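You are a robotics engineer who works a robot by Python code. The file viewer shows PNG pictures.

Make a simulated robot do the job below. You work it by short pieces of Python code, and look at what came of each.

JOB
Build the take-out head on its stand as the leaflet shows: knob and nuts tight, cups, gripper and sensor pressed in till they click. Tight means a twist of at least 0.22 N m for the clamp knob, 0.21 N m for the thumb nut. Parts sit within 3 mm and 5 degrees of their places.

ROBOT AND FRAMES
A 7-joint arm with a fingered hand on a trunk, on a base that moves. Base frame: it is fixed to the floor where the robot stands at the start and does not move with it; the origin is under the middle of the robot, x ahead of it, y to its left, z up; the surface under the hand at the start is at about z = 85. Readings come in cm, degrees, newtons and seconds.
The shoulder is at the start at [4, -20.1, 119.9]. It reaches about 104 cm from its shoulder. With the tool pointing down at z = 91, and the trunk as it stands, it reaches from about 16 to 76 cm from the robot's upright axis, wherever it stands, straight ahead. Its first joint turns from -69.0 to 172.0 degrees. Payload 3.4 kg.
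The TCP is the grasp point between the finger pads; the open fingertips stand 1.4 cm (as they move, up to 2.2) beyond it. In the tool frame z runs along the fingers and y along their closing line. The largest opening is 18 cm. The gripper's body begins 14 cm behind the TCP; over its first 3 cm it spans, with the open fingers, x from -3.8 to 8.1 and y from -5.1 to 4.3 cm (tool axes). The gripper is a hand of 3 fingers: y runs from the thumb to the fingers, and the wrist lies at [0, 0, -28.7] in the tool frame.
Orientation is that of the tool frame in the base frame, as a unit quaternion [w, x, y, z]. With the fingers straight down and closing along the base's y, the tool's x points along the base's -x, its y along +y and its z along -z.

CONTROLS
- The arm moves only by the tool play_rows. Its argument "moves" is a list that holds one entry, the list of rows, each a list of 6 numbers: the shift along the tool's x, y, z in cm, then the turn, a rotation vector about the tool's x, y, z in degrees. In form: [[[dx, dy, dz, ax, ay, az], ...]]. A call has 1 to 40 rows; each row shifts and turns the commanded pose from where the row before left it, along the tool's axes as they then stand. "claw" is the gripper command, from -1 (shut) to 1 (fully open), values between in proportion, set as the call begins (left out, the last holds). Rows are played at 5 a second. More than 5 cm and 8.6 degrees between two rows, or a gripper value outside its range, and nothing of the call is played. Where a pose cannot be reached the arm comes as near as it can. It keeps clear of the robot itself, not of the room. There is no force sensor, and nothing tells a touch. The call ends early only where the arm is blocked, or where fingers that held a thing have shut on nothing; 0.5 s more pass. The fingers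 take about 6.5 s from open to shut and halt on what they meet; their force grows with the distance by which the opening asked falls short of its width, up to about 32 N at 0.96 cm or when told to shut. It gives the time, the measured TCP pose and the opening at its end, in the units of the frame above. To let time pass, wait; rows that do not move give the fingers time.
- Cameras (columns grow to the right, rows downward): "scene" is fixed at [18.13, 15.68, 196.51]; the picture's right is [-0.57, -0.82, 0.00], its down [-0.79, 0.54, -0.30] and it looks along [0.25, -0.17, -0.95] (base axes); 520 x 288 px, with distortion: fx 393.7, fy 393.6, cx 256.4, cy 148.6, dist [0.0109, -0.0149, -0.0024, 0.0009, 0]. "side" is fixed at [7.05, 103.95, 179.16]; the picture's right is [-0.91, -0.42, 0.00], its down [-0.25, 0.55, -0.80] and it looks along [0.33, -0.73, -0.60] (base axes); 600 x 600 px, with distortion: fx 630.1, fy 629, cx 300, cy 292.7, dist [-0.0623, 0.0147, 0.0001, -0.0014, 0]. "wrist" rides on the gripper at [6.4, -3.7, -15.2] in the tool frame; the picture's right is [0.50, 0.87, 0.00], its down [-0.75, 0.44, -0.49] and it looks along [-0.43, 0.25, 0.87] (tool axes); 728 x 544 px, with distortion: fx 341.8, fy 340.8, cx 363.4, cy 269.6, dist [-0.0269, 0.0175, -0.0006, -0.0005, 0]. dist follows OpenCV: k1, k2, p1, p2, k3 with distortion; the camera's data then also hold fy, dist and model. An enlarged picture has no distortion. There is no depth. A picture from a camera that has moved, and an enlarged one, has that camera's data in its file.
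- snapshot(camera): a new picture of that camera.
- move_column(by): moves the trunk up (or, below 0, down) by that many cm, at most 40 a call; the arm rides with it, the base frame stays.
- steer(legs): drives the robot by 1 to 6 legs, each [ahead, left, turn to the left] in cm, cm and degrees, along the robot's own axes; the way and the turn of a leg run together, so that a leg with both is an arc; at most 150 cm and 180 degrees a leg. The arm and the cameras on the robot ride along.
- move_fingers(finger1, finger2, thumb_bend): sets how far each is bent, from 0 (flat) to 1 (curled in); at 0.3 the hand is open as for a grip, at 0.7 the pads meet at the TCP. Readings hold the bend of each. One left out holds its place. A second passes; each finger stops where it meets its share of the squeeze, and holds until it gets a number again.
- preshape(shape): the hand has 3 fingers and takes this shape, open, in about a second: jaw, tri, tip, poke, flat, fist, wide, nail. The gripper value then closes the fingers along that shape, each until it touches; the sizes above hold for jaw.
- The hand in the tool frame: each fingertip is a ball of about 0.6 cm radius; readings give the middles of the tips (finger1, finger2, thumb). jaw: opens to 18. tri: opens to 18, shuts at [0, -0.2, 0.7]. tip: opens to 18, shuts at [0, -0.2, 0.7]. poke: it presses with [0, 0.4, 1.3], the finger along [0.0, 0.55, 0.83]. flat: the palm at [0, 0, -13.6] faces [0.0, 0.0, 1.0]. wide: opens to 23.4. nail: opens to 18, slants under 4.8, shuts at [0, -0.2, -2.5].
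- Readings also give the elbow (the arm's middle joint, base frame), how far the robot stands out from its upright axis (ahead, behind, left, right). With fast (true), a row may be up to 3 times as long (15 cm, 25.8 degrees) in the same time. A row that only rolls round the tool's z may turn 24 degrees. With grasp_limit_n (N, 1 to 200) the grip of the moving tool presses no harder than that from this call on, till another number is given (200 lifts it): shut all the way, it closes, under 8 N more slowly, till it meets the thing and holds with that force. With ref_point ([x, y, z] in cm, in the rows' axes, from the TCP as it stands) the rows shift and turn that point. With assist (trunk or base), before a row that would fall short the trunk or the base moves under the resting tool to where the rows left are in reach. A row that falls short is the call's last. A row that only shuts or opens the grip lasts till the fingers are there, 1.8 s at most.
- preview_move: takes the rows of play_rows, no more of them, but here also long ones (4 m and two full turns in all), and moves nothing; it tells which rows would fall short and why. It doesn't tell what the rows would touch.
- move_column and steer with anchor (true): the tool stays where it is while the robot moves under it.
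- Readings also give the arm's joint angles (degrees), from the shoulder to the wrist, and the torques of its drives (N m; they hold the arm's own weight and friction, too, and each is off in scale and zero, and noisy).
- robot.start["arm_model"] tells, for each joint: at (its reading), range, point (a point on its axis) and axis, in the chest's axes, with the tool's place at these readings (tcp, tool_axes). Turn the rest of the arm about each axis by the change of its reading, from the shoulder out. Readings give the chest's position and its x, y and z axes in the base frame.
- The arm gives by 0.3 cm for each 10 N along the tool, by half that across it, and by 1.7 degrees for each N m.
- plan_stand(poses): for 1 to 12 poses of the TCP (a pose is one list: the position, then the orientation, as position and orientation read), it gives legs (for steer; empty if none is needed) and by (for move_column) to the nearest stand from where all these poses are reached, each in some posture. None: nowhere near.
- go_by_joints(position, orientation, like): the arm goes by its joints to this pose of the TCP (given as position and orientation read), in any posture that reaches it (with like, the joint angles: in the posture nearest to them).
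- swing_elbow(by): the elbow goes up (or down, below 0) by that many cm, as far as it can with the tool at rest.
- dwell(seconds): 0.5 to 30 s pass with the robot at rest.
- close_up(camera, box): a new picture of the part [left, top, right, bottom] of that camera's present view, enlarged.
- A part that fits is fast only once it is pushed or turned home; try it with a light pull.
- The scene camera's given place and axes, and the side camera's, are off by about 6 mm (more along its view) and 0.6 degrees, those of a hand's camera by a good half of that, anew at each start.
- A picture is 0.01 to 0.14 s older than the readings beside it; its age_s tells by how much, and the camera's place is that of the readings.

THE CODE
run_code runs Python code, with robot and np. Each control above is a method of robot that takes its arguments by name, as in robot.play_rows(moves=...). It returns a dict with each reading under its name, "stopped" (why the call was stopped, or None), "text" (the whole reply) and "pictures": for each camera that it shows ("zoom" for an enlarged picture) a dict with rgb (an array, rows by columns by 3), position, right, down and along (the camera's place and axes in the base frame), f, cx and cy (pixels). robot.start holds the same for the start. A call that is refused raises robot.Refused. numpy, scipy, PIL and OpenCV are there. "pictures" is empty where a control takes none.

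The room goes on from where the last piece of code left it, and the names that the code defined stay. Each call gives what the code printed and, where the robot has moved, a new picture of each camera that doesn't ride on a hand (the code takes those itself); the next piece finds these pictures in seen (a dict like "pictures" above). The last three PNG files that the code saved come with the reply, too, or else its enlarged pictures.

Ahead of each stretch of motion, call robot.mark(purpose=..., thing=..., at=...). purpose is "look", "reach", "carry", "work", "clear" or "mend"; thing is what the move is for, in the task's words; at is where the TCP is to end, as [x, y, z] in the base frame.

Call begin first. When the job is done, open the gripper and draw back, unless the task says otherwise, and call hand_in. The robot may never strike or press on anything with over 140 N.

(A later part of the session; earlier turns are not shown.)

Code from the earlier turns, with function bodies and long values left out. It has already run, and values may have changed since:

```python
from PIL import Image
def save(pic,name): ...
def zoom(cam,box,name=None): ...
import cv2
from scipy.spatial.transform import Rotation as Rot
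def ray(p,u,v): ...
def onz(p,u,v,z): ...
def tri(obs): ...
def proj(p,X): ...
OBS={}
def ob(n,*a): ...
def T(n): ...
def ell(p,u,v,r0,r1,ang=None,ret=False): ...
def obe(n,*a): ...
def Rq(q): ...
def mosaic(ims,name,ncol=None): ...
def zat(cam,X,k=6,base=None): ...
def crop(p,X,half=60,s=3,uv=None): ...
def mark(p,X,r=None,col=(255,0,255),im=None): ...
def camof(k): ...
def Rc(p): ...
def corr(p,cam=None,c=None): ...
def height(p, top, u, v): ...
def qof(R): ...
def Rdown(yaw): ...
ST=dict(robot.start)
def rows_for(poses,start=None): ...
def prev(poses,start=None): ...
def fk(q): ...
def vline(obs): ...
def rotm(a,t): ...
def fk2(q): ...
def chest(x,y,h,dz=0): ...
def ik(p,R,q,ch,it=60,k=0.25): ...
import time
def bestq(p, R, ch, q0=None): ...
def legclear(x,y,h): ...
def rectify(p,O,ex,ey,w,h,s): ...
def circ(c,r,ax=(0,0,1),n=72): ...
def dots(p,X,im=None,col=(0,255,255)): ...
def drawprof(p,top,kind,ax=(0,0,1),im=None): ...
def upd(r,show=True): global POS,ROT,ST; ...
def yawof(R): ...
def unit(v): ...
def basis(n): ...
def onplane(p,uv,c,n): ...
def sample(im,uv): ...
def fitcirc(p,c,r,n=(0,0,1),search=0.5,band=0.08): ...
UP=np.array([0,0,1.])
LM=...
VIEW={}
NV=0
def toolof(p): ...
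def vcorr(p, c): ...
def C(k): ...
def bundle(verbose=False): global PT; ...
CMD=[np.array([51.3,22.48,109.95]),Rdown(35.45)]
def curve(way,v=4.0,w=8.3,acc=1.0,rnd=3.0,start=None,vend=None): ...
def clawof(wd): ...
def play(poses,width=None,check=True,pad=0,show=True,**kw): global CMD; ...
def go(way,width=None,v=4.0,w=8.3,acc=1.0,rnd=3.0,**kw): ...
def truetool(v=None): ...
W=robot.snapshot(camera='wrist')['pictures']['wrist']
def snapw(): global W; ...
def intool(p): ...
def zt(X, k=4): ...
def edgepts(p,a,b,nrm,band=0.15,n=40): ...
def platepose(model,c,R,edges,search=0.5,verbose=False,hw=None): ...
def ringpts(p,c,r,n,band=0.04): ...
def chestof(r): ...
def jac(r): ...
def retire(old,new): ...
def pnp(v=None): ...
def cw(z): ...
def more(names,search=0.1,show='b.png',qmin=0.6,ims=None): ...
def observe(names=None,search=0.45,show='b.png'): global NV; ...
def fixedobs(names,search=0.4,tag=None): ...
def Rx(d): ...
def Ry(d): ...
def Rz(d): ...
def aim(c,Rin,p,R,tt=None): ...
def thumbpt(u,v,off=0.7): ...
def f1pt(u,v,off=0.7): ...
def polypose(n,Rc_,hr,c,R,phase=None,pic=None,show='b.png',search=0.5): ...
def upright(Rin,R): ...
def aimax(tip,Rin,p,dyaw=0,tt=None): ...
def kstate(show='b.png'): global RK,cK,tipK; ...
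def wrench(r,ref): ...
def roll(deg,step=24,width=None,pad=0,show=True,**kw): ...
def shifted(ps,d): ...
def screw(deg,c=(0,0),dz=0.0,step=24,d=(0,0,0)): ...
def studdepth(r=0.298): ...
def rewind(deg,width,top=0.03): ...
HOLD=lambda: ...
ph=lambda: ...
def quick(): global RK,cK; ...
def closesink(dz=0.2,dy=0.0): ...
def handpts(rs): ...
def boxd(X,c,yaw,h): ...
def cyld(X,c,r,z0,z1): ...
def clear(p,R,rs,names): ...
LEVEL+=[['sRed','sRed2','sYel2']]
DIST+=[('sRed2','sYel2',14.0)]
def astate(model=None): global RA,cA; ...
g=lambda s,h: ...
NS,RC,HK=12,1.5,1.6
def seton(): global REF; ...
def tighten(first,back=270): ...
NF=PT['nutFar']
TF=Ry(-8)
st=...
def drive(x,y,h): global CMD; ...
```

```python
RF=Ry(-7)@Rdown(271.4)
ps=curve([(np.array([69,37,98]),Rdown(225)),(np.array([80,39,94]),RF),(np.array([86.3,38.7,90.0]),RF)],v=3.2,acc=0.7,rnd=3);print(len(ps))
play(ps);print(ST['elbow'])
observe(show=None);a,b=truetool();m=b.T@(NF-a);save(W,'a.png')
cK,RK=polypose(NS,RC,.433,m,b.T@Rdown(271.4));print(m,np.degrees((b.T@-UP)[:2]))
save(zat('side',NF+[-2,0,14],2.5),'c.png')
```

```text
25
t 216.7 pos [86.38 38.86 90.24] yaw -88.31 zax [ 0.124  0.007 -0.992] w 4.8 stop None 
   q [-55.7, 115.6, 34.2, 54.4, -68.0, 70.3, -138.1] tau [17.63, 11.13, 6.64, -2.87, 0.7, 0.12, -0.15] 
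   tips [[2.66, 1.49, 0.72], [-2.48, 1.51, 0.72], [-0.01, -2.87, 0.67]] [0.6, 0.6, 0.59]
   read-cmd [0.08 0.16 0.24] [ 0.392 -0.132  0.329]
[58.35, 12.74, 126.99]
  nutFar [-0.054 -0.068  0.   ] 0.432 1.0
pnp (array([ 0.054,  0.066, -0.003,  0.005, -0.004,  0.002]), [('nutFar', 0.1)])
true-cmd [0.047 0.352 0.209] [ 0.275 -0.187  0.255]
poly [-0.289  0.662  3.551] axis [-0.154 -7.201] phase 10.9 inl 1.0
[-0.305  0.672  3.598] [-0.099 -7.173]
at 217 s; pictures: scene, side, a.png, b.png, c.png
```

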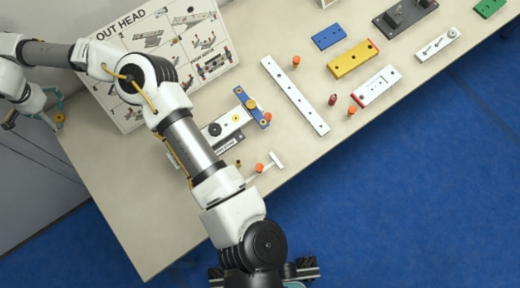

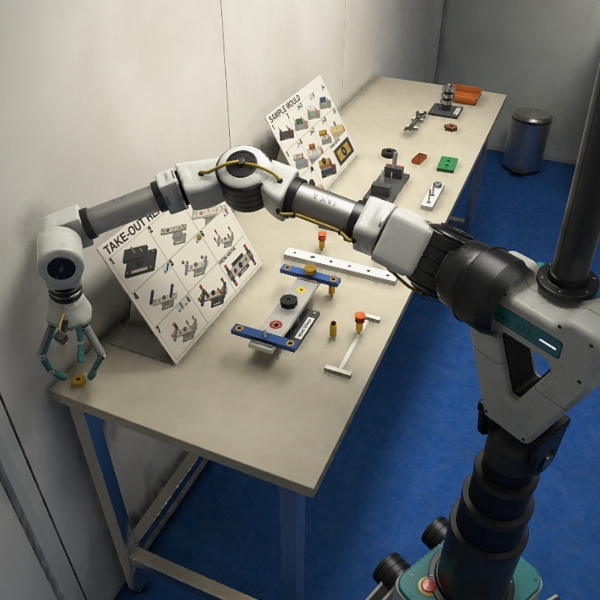

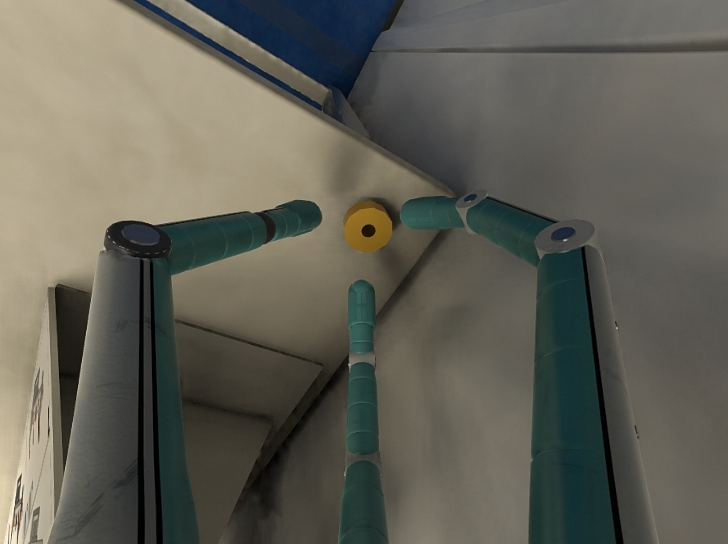

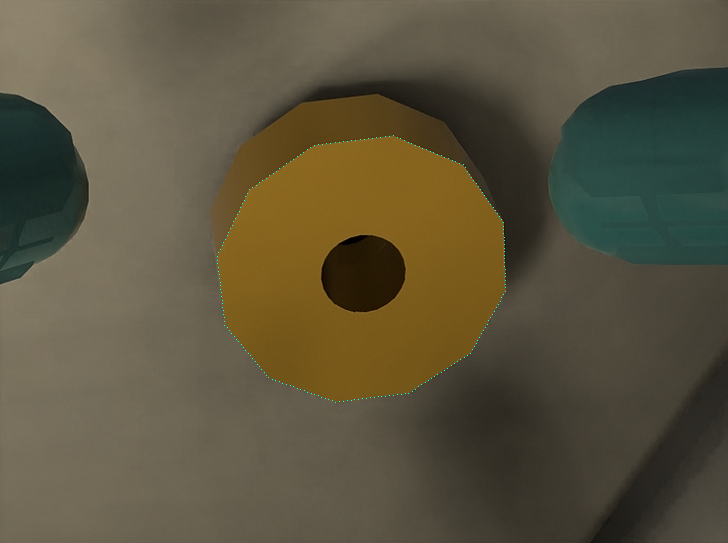

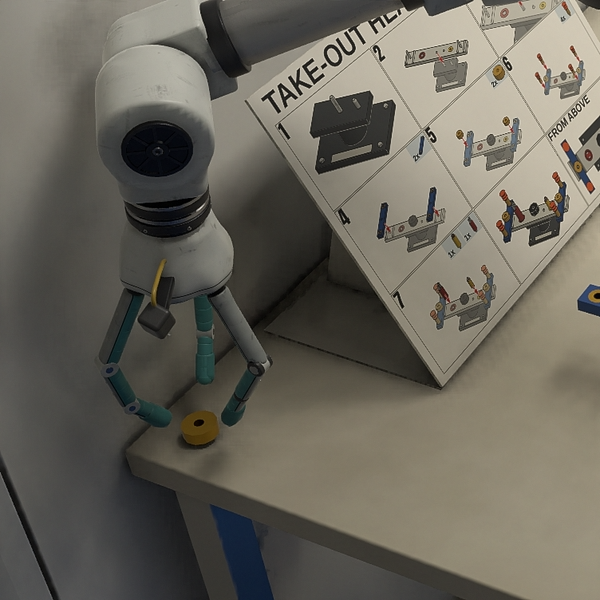

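```python
a,b=truetool();Wc=a-b[:,2]*28.7;J=jac(ST);j6=J[3:,5];j5=J[3:,4];print(Wc,j5,j6)
j6=j6*np.sign(j6[0]);ims=[]
for cam,k in [('scene',2.6),('side',4)]:
    z=corr(zat(cam,Wc,k));im=z['rgb'].copy()
    for off,r,col in [(8.3,3.3,(255,0,255)),(-4.5,4.2,(0,255,255))]: im=dots(z,circ(Wc+j6*off,r,j6,300),im,col)
    ims.append(cv2.resize(im,None,fx=1.5,fy=1.5))
Image.fromarray(ims[0]).save('a.png');Image.fromarray(ims[1]).save('b.png')
print(circ(Wc+j6*8.3,3.3,j6)[:,0].max())
```

```text
[ 82.757  38.9   118.683] [ 0.718  0.651 -0.245] [-0.685  0.724 -0.08 ]
90.84344884817304
at 217 s; pictures: a.png, b.png
```

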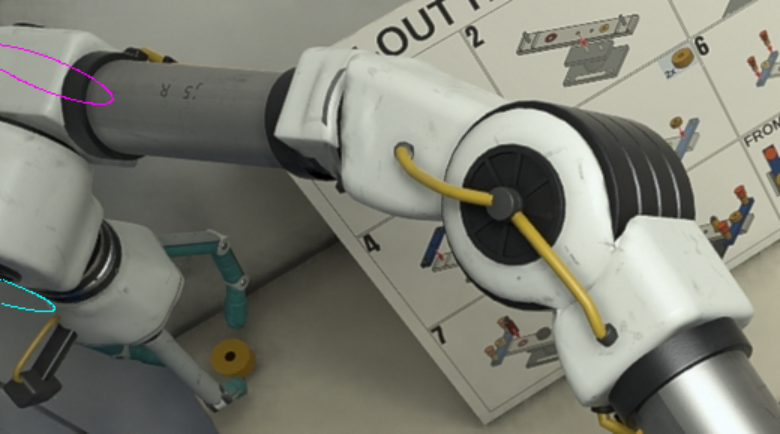

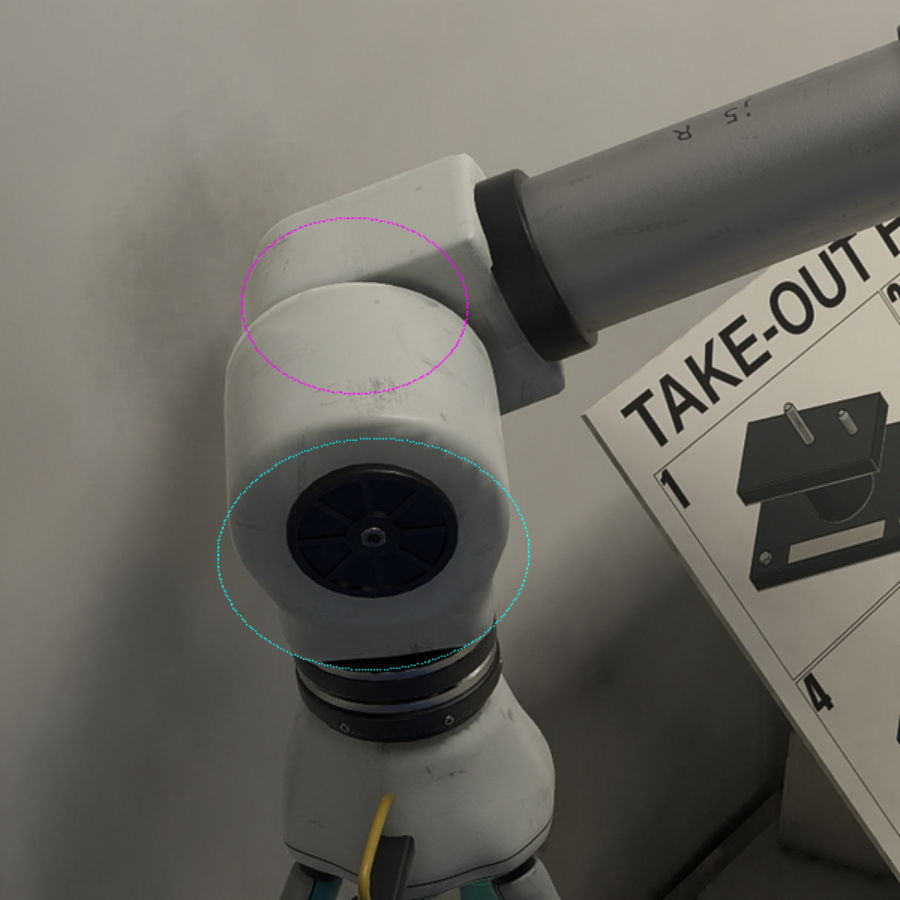

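```python
RF=Ry(-9)@Rdown(271.7+4.1)
tp,tR=aim(np.array([0,0,0.7]),np.eye(3),NF-[0,0,0.45],RF)
go([(tp+[-0.15,0,1.7],tR),(tp,tR)],4.3,v=0.9,w=4,acc=0.3,rnd=0.5)
observe(show=None);a,b=truetool();cK,RK=polypose(NS,RC,.433,b.T@(NF-a),b.T@Rdown(275.8)@Rz(15));print(cK+RK[:,2]*0.48)
```

```text
t 218.4 pos [87.25 38.67 86.85] yaw -83.89 zax [ 0.158 -0.003 -0.987] w 4.32 stop None 
   q [-56.9, 117.5, 27.5, 54.3, -63.8, 63.5, -142.7] tau [18.24, 10.39, 5.97, -2.75, 0.64, -0.12, -0.05] 
   tips [[2.33, 1.39, 0.69], [-2.41, 1.37, 0.72], [-0.03, -2.73, 0.74]] [0.61, 0.61, 0.6]
   read-cmd [-0.066  0.237  0.095] [ 0.071 -0.291  0.457]
  nutFar [0.01  0.061 0.   ] 0.431 1.0
pnp (array([-0.017, -0.055,  0.014, -0.   ,  0.   , -0.   ]), [('nutFar', 0.1)])
true-cmd [0.043 0.332 0.16 ] [ 0.168 -0.326  0.427]
poly [0.015 0.082 0.202] axis [ 1.014 -9.092] phase 15.0 inl 1.0
[0.023 0.005 0.676]
at 218 s; pictures: scene, side, b.png
```

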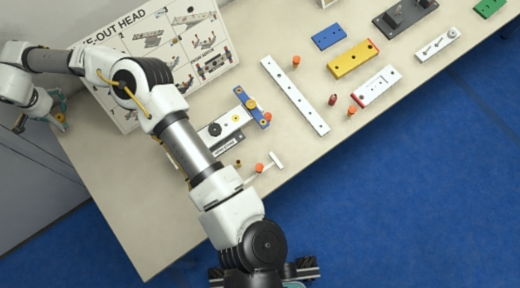

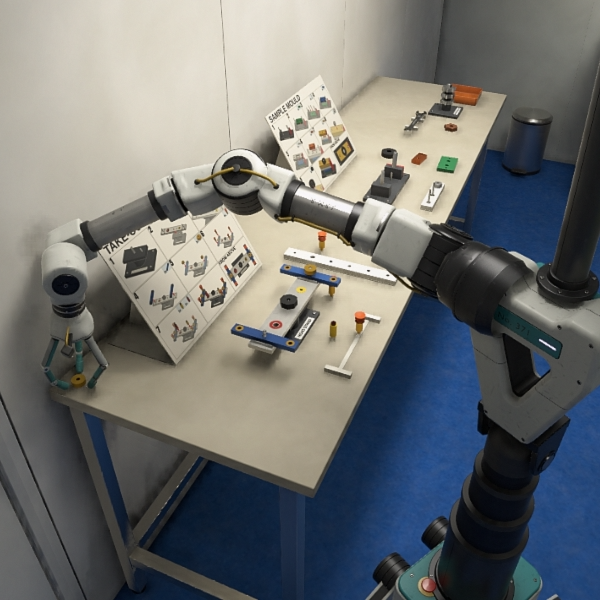

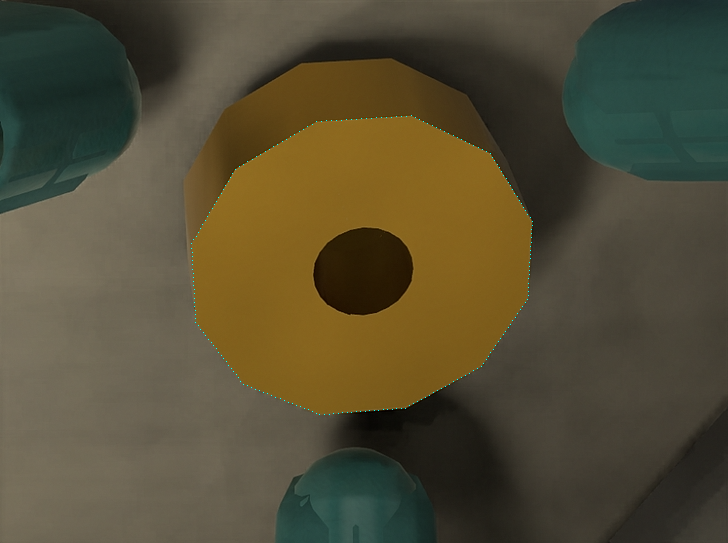

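```python
play(HOLD(),0,pad=1);LM.pop('nutFar')
snapw();cK,RK=polypose(NS,RC,.433,cK,RK)
print([(np.array(t)-cK)@RK for t in ST['fingertips']])
```

```text
t 220.1 pos [87.17 38.51 86.92] yaw -84.06 zax [ 0.158 -0.003 -0.987] w 2.6 stop None 
   q [-56.9, 117.5, 27.6, 54.4, -63.8, 63.5, -142.7] tau [18.69, 10.78, 6.32, -3.56, 0.71, -0.03, -0.08] 
   tips [[1.52, 1.05, 0.67], [-1.51, 1.08, 0.7], [0.04, -1.61, 0.64]] [0.65, 0.65, 0.64]
   read-cmd [-0.146  0.077  0.165] [ 0.083 -0.292  0.296]
poly [0.026 0.191 0.121] axis [ 0.19  -8.836] phase 14.1 inl 0.92
[array([1.677, 0.537, 0.415]), array([-1.251,  1.317,  0.43 ]), array([-0.408, -1.65 ,  0.791])]
at 220 s; pictures: scene, side, b.png
```

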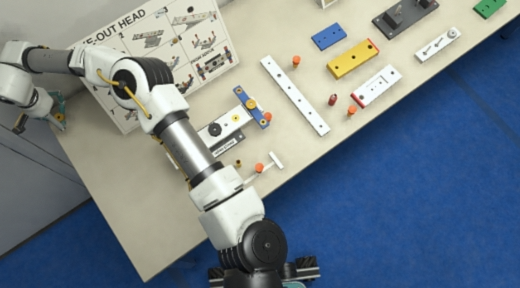

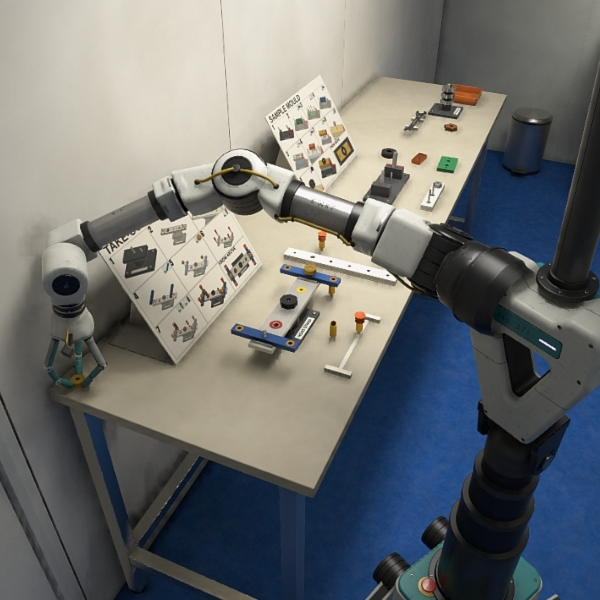

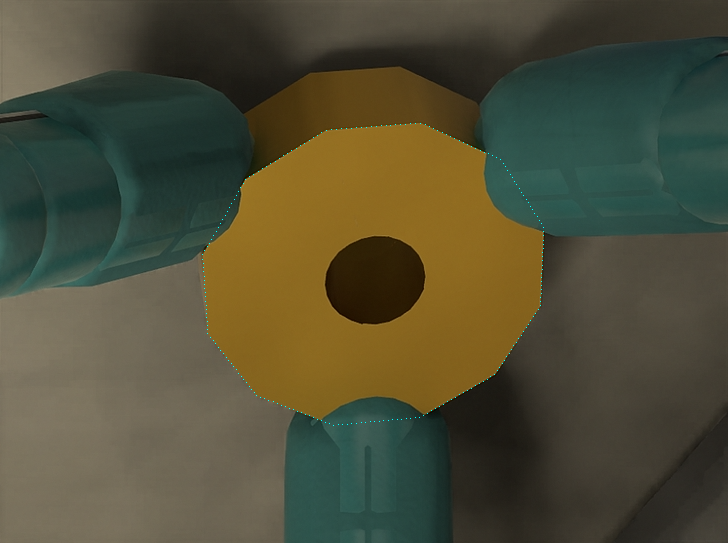

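```python
S=PT['studL2'];robot.mark(purpose='carry',thing='thumb nut',at=list(map(float,S+[0,0,.7])))
tipK=cK+RK[:,2]*HK;Rk=CMD[1].copy();tp=S+[0,0,1.1]-Rk@tipK-[0.1,0.28,0.12]
go([(CMD[0]+[-1.2,0.3,4],Rk),(np.array([70,38,97]),Rk),(tp+[0.8,1.5,2.8],Rk),(tp,Rk)],v=3.5,acc=0.7,rnd=2.5)
kstate();save(W,'a.png');print(ST['elbow'],pnp()[1])
```

```text
t 225.2 pos [55.25 15.28 96.47] yaw -83.88 zax [ 0.154 -0.007 -0.988] w 2.64 stop None 
   q [-54.6, 57.2, 84.0, 132.2, -98.4, 114.0, -117.8] tau [-0.88, 10.19, 6.54, 1.18, 0.54, -0.1, -0.05] 
   tips [[1.51, 0.95, 0.64], [-1.48, 0.94, 0.66], [0.12, -1.69, 0.65]] [0.65, 0.65, 0.64]
   read-cmd [ 0.132 -0.099 -0.009] [-0.183 -0.06   0.437]
poly [0.008 0.066 0.109] axis [ 0.736 -5.908] phase 14.5 inl 0.86
true-cmd [ 0.168  0.181 -0.003] bottom-stud [ 0.031 -0.109  0.972] tilt [ 3.021 -0.26 ] az 81.4
[43.38, -15.67, 110.1] [('bar1', 0.5), ('bar2', 0.2), ('bar5', 0.3), ('bar6', 0.3), ('cupD', 1.4), ('sRed2', 0.2), ('sYel2', 1.2), ('lA', 0.9), ('lB', 1.7)]
at 225 s; pictures: scene, side, b.png, a.png
```

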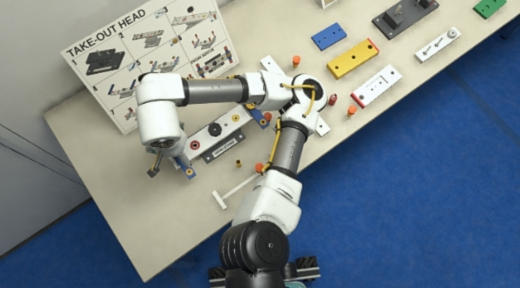

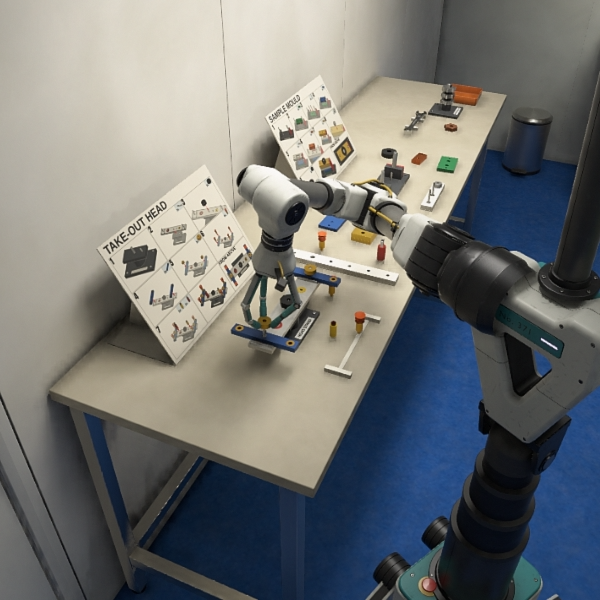

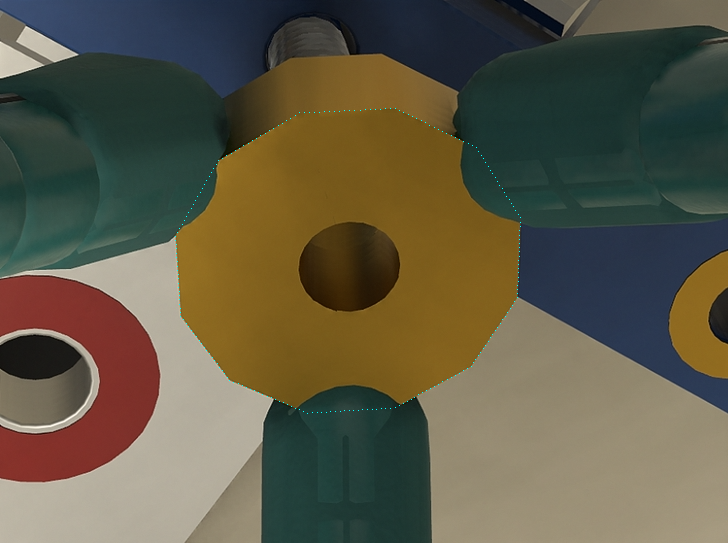

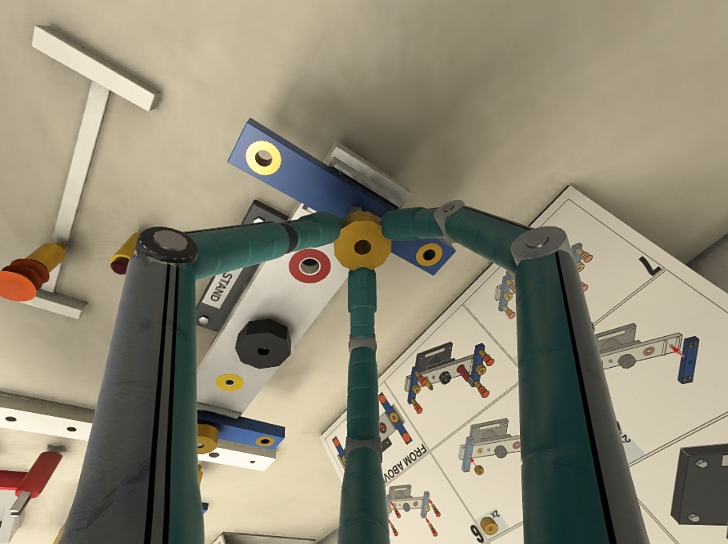

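```python
tp,tR=aimax(tipK,RK,S+[0,0,0.3],dyaw=40);go([(tp,tR)],v=2,w=8,acc=0.8,show=False)
kstate();REF=list(ST['joint torques']);a,b=truetool();assert np.hypot(*(a+b@tipK-S)[:2])<0.35
tp,tR=aimax(tipK,RK,S+[0,0,0.1]);play([(tp,tR),(tp-[0,0,0.03],tR)],show=False)
kstate();a,b=truetool();e=a+b@tipK-S;assert np.hypot(*e[:2])<0.16
d=-0.7*e*[1,1,0];play([(CMD[0]+d-[0,0,0.17*i],CMD[1]) for i in range(1,5)])
kstate();print(wrench(ST,REF))
```

```text
poly [-0.021  0.054  0.108] axis [ 1.118 -5.582] phase 15.7 inl 0.92
true-cmd [0.14  0.153 0.112] bottom-stud [-0.015 -0.037  0.416] tilt [0.027 0.692] az 120.3
poly [-0.018  0.053  0.101] axis [ 1.2   -5.608] phase 15.7 inl 0.89
true-cmd [0.073 0.093 0.061] bottom-stud [-0.071 -0.058  0.026] tilt [0.018 0.023] az 120.3
t 229.8 pos [55.34 15.47 94.73] yaw -44.02 zax [ 0.087  0.055 -0.995] w 2.56 stop None 
   q [-56.5, 54.1, 82.8, 128.9, -96.4, 109.1, -162.0] tau [-1.77, 9.69, 7.3, 1.19, 0.71, -0.03, -0.07] 
   tips [[1.54, 0.67, 0.58], [-1.51, 0.93, 0.55], [-0.03, -1.81, 0.68]] [0.65, 0.65, 0.64]
   read-cmd [ 0.071 -0.063 -0.058] [-0.004 -0.543  0.309]
poly [ 0.042 -0.041  0.104] axis [ 0.334 -3.643] phase 12.9 inl 0.9
true-cmd [ 0.088  0.081 -0.089] bottom-stud [-0.057 -0.031 -0.816] tilt [2.041 0.871] az 123.0
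[ 0.149 -0.187  1.265]
at 230 s; pictures: scene, side, b.png
```

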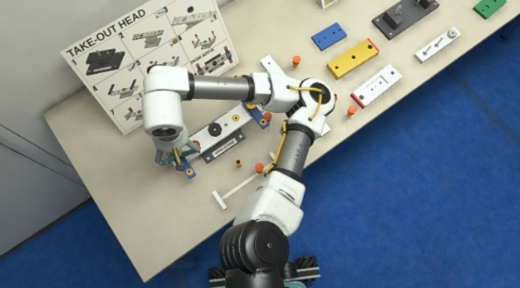

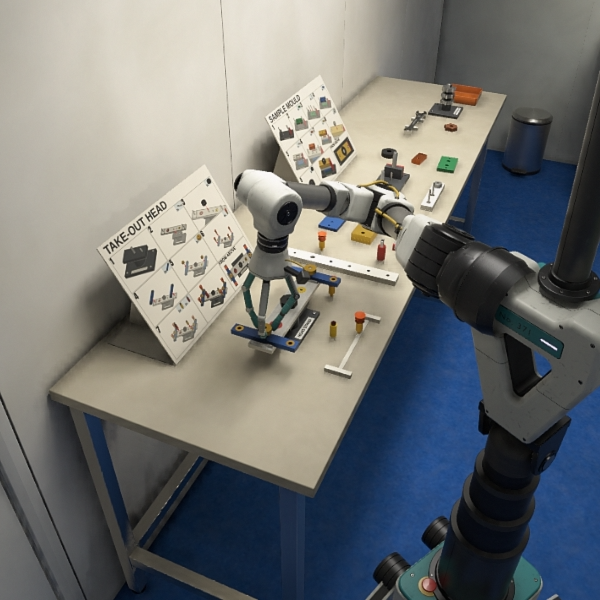

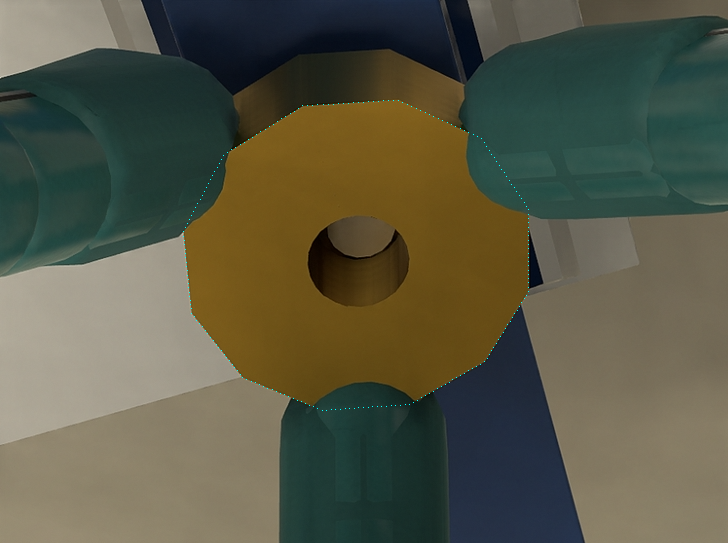

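```python
a,b=truetool();Rh=Rot.from_rotvec(0.45*np.cross(UP,RK[:,2])).as_matrix()
tp,tR=aimax(cK+RK[:,2]*0.6,Rh,S+[0,0,-1.27+1.0])
go([(tp,tR)],v=0.25,w=1.2,acc=0.15)
d=st()
```

```text
t 231.5 pos [55.44 15.5  94.43] yaw -44.05 zax [ 0.023  0.021 -1.   ] w 2.62 stop None 
   q [-57.0, 56.8, 81.1, 125.8, -94.9, 110.2, -161.5] tau [-2.03, 8.67, 7.03, 1.3, 0.07, -0.21, -0.08] 
   tips [[1.48, 0.88, 0.59], [-1.45, 0.86, 0.61], [0.06, -1.79, 0.61]] [0.65, 0.66, 0.64]
   read-cmd [ 0.035 -0.106  0.098] [ 0.191 -0.468  0.369]
Traceback (most recent call last):
  File "code90", line 5, in <module>
    d=st()
TypeError: 'tuple' object is not callable
at 232 s; pictures: scene, side
```

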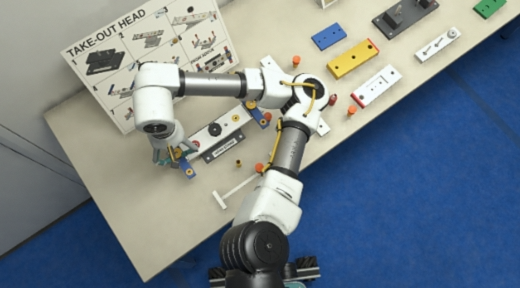

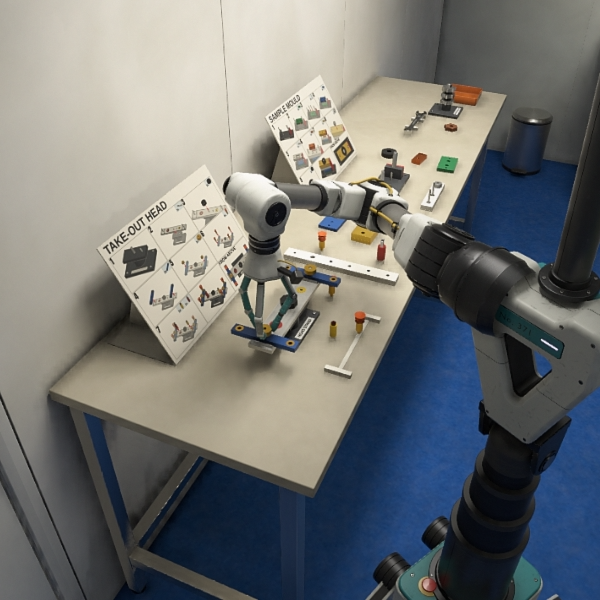

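```python
def nutstate(): kstate();d=studdepth();print('   J7',ST['joint angles'][6],'tau7',ST['joint torques'][6],'F',wrench(ST,REF),'depth',d);return d
d=nutstate()
```

```text
poly [ 0.028 -0.033  0.055] axis [ 0.1   -1.825] phase 14.7 inl 0.89
true-cmd [0.03  0.079 0.048] bottom-stud [-0.026  0.007 -1.085] tilt [ 0.052 -0.022] az 121.3
   J7 -161.5 tau7 -0.08 F [ 1.942 -0.244 -1.688] depth 0.495
at 232 s; pictures: b.png
```

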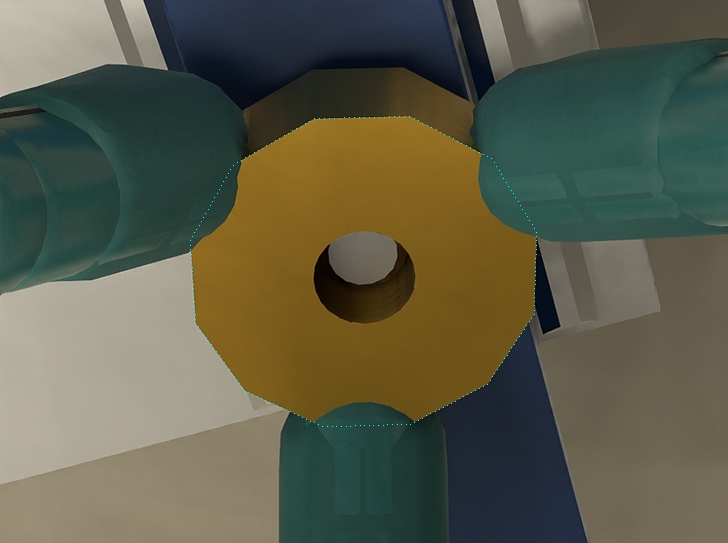

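```python
robot.mark(purpose='work',thing='thumb nut',at=list(map(float,S+[0,0,.1])))
a,b=truetool();Ru=CMD[1]@b.T@upright(np.eye(3),b);rv=Rot.from_matrix(Ru@CMD[1].T).as_rotvec()
ps=screw(166-ST['joint angles'][6],(0,0),-0.16)
ps=[(p,Rot.from_rotvec(rv*min(1,(i+1)/3)).as_matrix()@R) for i,(p,R) in enumerate(ps)]
play(ps,fast=True,show=False);d=nutstate()
assert d<0.42
rewind(330,4.3,0.17+(-0.05-cK[2]))
play(HOLD()+screw(330,dz=-0.17),0,fast=True,show=False);d=nutstate()
```

```text
poly [ 0.036 -0.011  0.025] axis [-0.388 -0.012] phase 13.7 inl 0.84
true-cmd [0.029 0.066 0.078] bottom-stud [-0.024 -0.011 -1.182] tilt [ 0.042 -0.19 ] az 154.5
   J7 166.0 tau7 0.0 F [ 0.504 -1.122  0.329] depth 0.36
t 240.1 pos [55.35 15.61 94.29] yaw -41.58 zax [-0.007 -0.002 -1.   ] w 4.42 stop None 
   q [-56.8, 58.2, 79.5, 124.3, -94.5, 111.0, -163.6] tau [-1.3, 10.07, 7.28, 1.22, 0.71, 0.02, -0.12] 
   tips [[2.37, 1.35, 0.74], [-2.45, 1.42, 0.67], [-0.06, -2.74, 0.7]] [0.6, 0.6, 0.6]
   read-cmd [-0.017  0.007  0.023] [ 0.134 -0.113  0.337]
poly [ 0.067 -0.075 -0.027] axis [-0.272  0.148] phase 13.0 inl 0.82
true-cmd [ 0.103  0.123 -0.004] bottom-stud [-0.033 -0.013 -1.287] tilt [-0.098 -0.158] az 155.5
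   J7 165.9 tau7 -0.03 F [1.808 0.053 6.662] depth 0.235
at 245 s; pictures: scene, side, b.png
```

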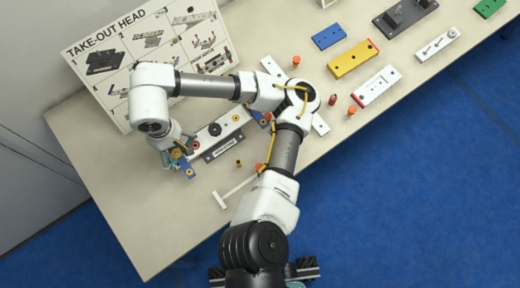

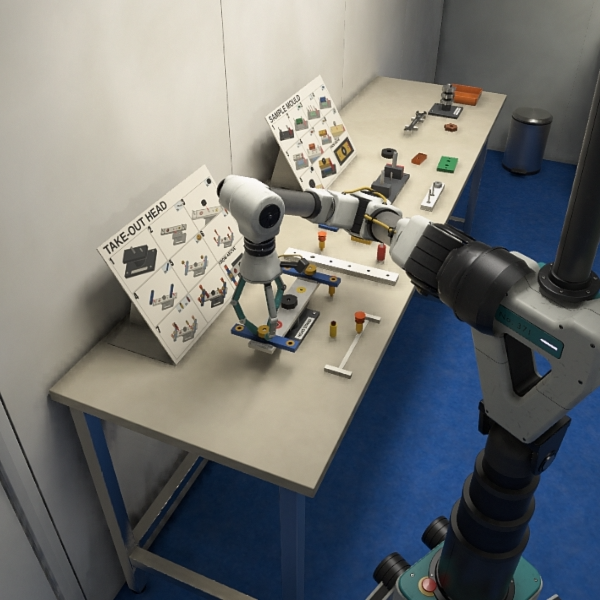

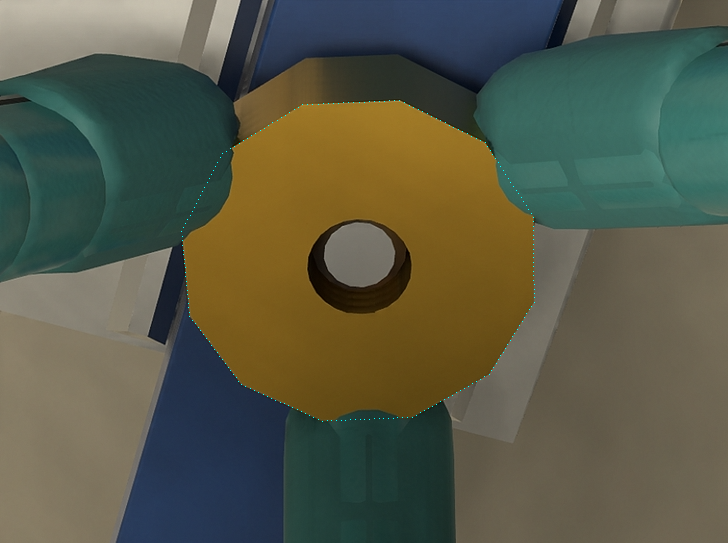

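```python
rewind(330,4.3,0.02)
play(HOLD()+screw(330,dz=-0.17),0,fast=True,show=False);d=nutstate()
if ST['joint torques'][6]<0.1: tighten(135)
```

```text
t 249.8 pos [55.37 15.4  94.29] yaw -41.84 zax [-0.001 -0.004 -1.   ] w 4.31 stop None 
   q [-57.7, 58.0, 80.3, 124.7, -94.4, 110.6, -163.5] tau [-1.2, 8.52, 7.79, 1.74, 0.84, 0.1, -0.09] 
   tips [[2.39, 1.41, 0.69], [-2.33, 1.43, 0.74], [0.03, -2.82, 0.7]] [0.6, 0.61, 0.6]
   read-cmd [ 0.083 -0.144  0.173] [ 0.01  -0.435  0.083]
poly [ 0.013  0.075 -0.073] axis [-0.375 -0.004] phase 13.1 inl 0.91
true-cmd [ 0.107  0.049 -0.031] bottom-stud [-0.024 -0.009 -1.418] tilt [-0.003 -0.095] az 155.4
   J7 165.7 tau7 0.03 F [-0.1    2.392  5.815] depth 0.125
t 259.1 pos [55.27 15.52 94.08] yaw -101.61 zax [-0.003 -0.003 -1.   ] w 4.4 stop None 
   q [-59.1, 58.4, 81.0, 124.5, -93.8, 109.7, -103.2] tau [-0.03, 8.7, 8.15, 2.12, 0.9, 0.09, -0.1] 
   tips [[2.37, 1.37, 0.69], [-2.37, 1.38, 0.7], [0.03, -2.81, 0.78]] [0.61, 0.6, 0.6]
   read-cmd [-0.019 -0.1    0.083] [ 0.081 -0.338  0.313]
poly [-0.014  0.101 -0.053] axis [-0.298 -0.083] phase 10.2 inl 0.92
  J7 31.2 tau7 0.02 tips az [25.4, 141.3, -89.6] depth 0.085
poly [ 0.129  0.082 -0.045] axis [-0.416 -0.129] phase 1.4 inl 0.88
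  J7 55.1 tau7 0.21 tips az [17.3, 135.5, -89.6] depth 0.08
poly [ 0.085  0.046 -0.05 ] axis [-0.597 -0.157] phase 2.4 inl 0.89
  J7 65.2 tau7 0.37 tips az [23.4, 138.1, -91.6] depth 0.07
at 264 s; pictures: scene, side, b.png
```

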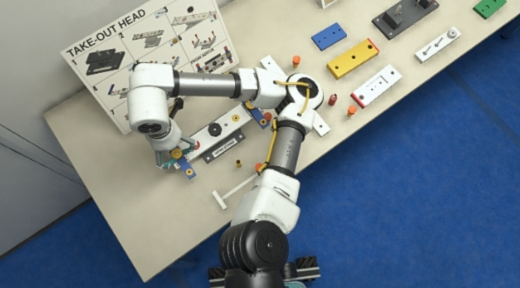

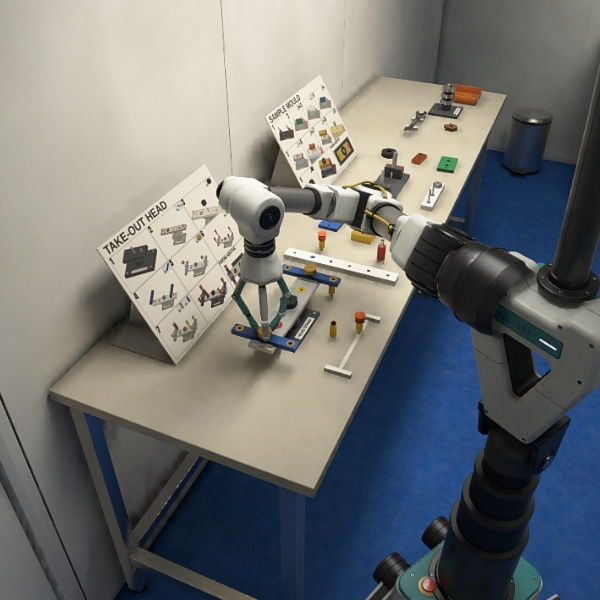

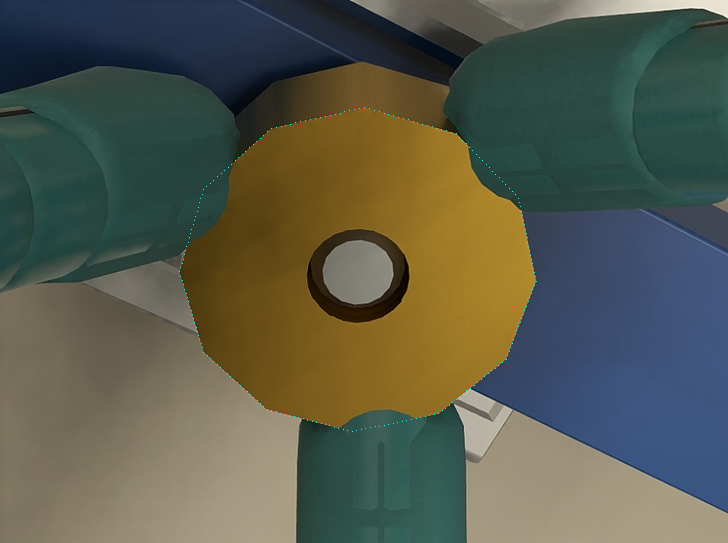

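```python
S3=(1,27,14)
print([round(legclear(*(np.array([1.1,19.8,61.6])*(1-t)+np.array(S3)*t)),1) for t in np.linspace(0,1,11)])
LM.pop('studL2');retire('lA','lA2');retire('lB','lB2')
robot.mark(purpose='clear',thing='thumb nut',at=list(map(float,CMD[0]+[0,2,6])))
play(HOLD()+curve([(CMD[0]+[0,0,3.5],CMD[1]),(CMD[0]+[-4,7,6],Rz(25)@CMD[1])],v=2.5,acc=0.8,rnd=1.5),3.9)
observe(show=None)
robot.mark(purpose='reach',thing='cup',at=list(map(float,PT['cupD']-[0,0,2.3])))
drive(*S3);save(W,'a.png')
fixedobs(['lA2','lB2','rA2','rB2'],0.2)
```

```text
[np.float64(4.6), np.float64(5.6), np.float64(6.5), np.float64(7.3), np.float64(7.9), np.float64(8.3), np.float64(8.7), np.float64(8.9), np.float64(8.9), np.float64(8.9), np.float64(8.7)]
t 267.6 pos [ 51.32  22.63 100.03] yaw 114.49 zax [-0.005 -0.011 -1.   ] w 3.88 stop None 
   q [-52.9, 73.2, 79.3, 127.5, -84.3, 113.3, 60.1] tau [3.85, 11.0, 7.06, 0.16, 0.74, 0.03, -0.11] 
   tips [[2.19, 1.27, 0.75], [-2.17, 1.33, 0.7], [-0.06, -2.52, 0.74]] [0.62, 0.61, 0.62]
   read-cmd [0.031 0.01  0.131] [-0.216 -0.094  0.415]
  sRed2 [-0.047 -0.086  0.   ] 1.455 0.68
  lB2 [-0.075 -0.059  0.   ] 0.904 1.0
  sens [-0.032 -0.003  0.   ] 0.401 0.83
pnp (array([ 0.027,  0.05 , -0.068,  0.027, -0.009,  0.07 ]), [('sens', 0.3), ('sRed2', 0.3)])
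true-cmd [-0.036  0.076  0.049] [-0.22  -0.143  0.351]
t 270.0 pos [36.64 -8.14 99.99] yaw 66.74 zax [-0.009 -0.004 -1.   ] w 3.88 stop None 
   q [-52.9, 73.0, 79.3, 127.4, -84.4, 113.3, 59.9] tau [2.8, 10.42, 7.26, 0.44, 0.71, 0.14, -0.16] 
   tips [[2.19, 1.27, 0.75], [-2.17, 1.33, 0.7], [-0.06, -2.52, 0.74]] [0.62, 0.61, 0.62]
[1.06, 27.39, 14.1] [12.31, -29.44, 115.16]
  cupD [0.023 0.074 0.   ] 1.258 0.97
  cupC [0.073 0.027 0.   ] 1.256 0.97
  sYel2 [0.094 0.037 0.   ] 1.163 0.94
  rB2 [0.074 0.011 0.   ] 0.902 1.0
  lB2 [0.08  0.227 0.   ] 0.915 0.99
  pin_top [-0.004  0.022  0.   ] 0.248 0.67
  sens [0.029 0.082 0.   ] 0.4 0.68
pnp (array([-0.021, -0.007, -0.113, -0.07 , -0.032,  0.025]), [('pin_top', 1.2), ('cupC', 0.4), ('cupD', 0.9), ('sens', 3.5), ('sYel2', 1.7)])
true-cmd [ 0.027  0.117 -0.013] [-0.239 -0.02   0.306]
lA2 side [-0.02 -0.04  0.  ] 0.9 0.96 True
lA2 scene [-0.007 -0.026  0.   ] 0.903 0.93 True
lB2 side [ 0.019 -0.066  0.   ] 0.9 0.94 True
lB2 scene [ 0.026 -0.026  0.   ] 0.905 0.96 True
rA2 side [ 0.012 -0.075  0.   ] 0.898 0.99 True
rA2 scene [ 0.031 -0.032  0.   ] 0.903 0.97 True
rB2 side [ 0.002 -0.037  0.   ] 0.897 0.99 True
rB2 scene [ 0.033 -0.022  0.   ] 0.905 1.0 True
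at 270 s; pictures: scene, side, b.png, a.png
```

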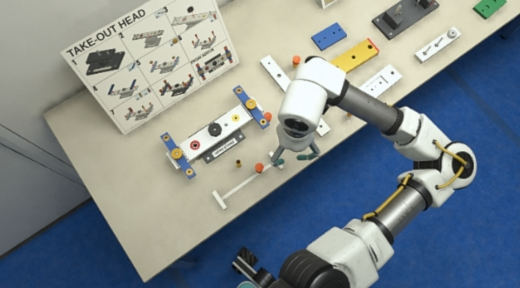

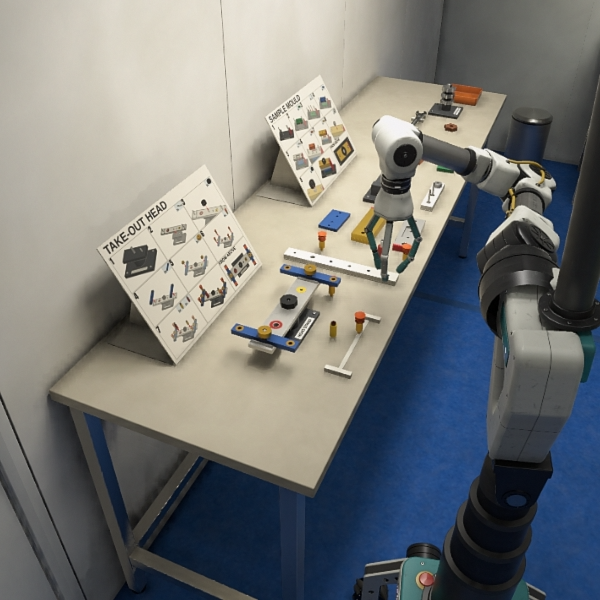

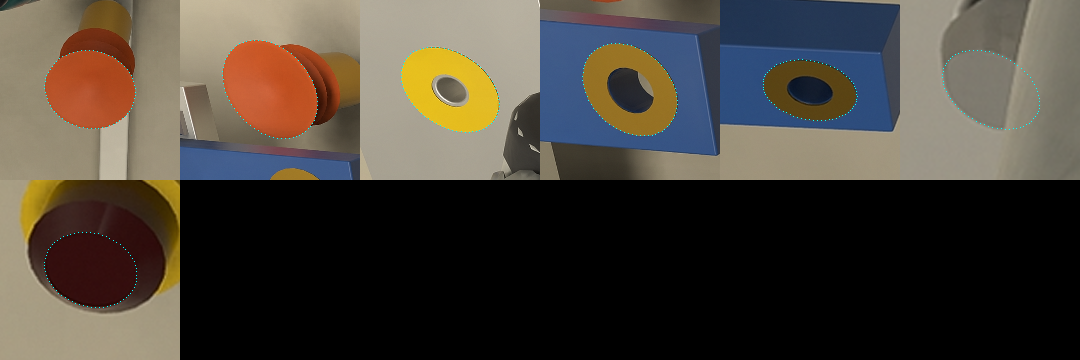

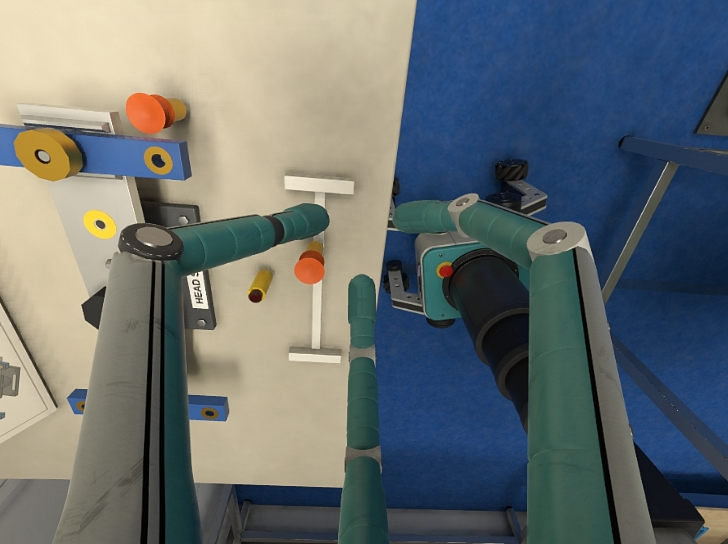

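```python
OBS['sens']=[o for o in OBS['sens'] if o[0]!=f'w{NV}_sens']
# thin out views from the screwing, they add nothing
keepv=set(list(range(0,14))+list(range(23,40))+list(range(NV-20,NV+1)))
for n in OBS: OBS[n]=[o for o in OBS[n] if o[0] not in VIEW or VIEW[o[0]] in keepv]
LEVEL+=[['lA2','lB2','rA2','rB2']];DIST+=[('lA2','lB2',12),('rA2','rB2',12)]
t=time.time();bundle(['lA2','lB2','rA2','rB2','sRed2','sYel2','cupA','cupB','cupC','cupD','sens','jawL','jawR']);print(time.time()-t)
ims=[]
for n,k in [('cupD','cup'),('cupC','cup'),('sens','sens')]:
    z=cw(zat('wrist',PT[n]-[0,0,2],6,cw(W)));ims.append(drawprof(z,PT[n],k)[72:472,114:614])
mosaic(ims,'a.png')
```

```text
wrist cal [ 0.027  0.09  -0.237  0.195  0.236  0.515] rms px 0.30 {57: array([ 0.063, -0.007,  0.006,  0.059, -0.034,  0.017]), 58: array([ 0.025,  0.034, -0.044,  0.06 , -0.007,  0.051]), 59: array([-0.012,  0.003, -0.096, -0.066,  0.035, -0.021])}
cupA [ 61.712 -29.995  90.495] [0.5 0.6 0.9 0.3 0.4 0.2 0.3 0.2 0.1 0.3 0.3 0.3]
cupB [ 39.12  -33.695  90.473] [0.2 0.4 0.7 0.3 0.4 0.1 0.1 0.2 0.1 0.1 0.2 0.1]
cupC [ 51.349 -11.982  90.482] [1.1 0.3 0.3 0.2 0.1 0.  0.1 0.6 0.6]
jawL [ 45.235 -31.083  91.76 ] [0.5 1.1 0.2]
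jawR [ 45.426 -32.269  91.788] [0.9 0.5 0.4]
cupD [40.11  -1.203 90.766] [0.5 0.2 0.1 0.  0.1 0.2 0.1 0.3 0.4 0.4 0.1 0.2 0.3]
sens [44.983  2.619 89.91 ] [1.7 0.9 0.3 0.2 0.2 0.3 0.1 0.1 0.1]
sRed2 [55.563 10.157 91.086] [0.3 0.4 0.7 0.1 0.1 0.2 0.2 0.2 0.1 0.2 0.1 0.2 0.2 0.2 0.3 0.2]
sYel2 [55.916 -3.839 91.082] [1.5 0.5 0.6 0.9 0.8 0.7 0.4 0.3 0.3 0.3 0.2 0.7 0.7 0.7 0.4 0.1 0.7 0.4 0.4 0.7 0.5 0.6]
rA2 [62.073 -9.189 92.296] [0.4 0.3 0.1 0.1 0.2 0.3 0.1 0.5]
rB2 [50.076 -9.417 92.3  ] [1.  0.8 0.1 0.5]
lB2 [49.462 15.558 92.286] [0.2 0.4 0.4 0.7]
lA2 [61.46  15.727 92.296] [0.2 0.2]
2.874598979949951
at 270 s; pictures: a.png
```

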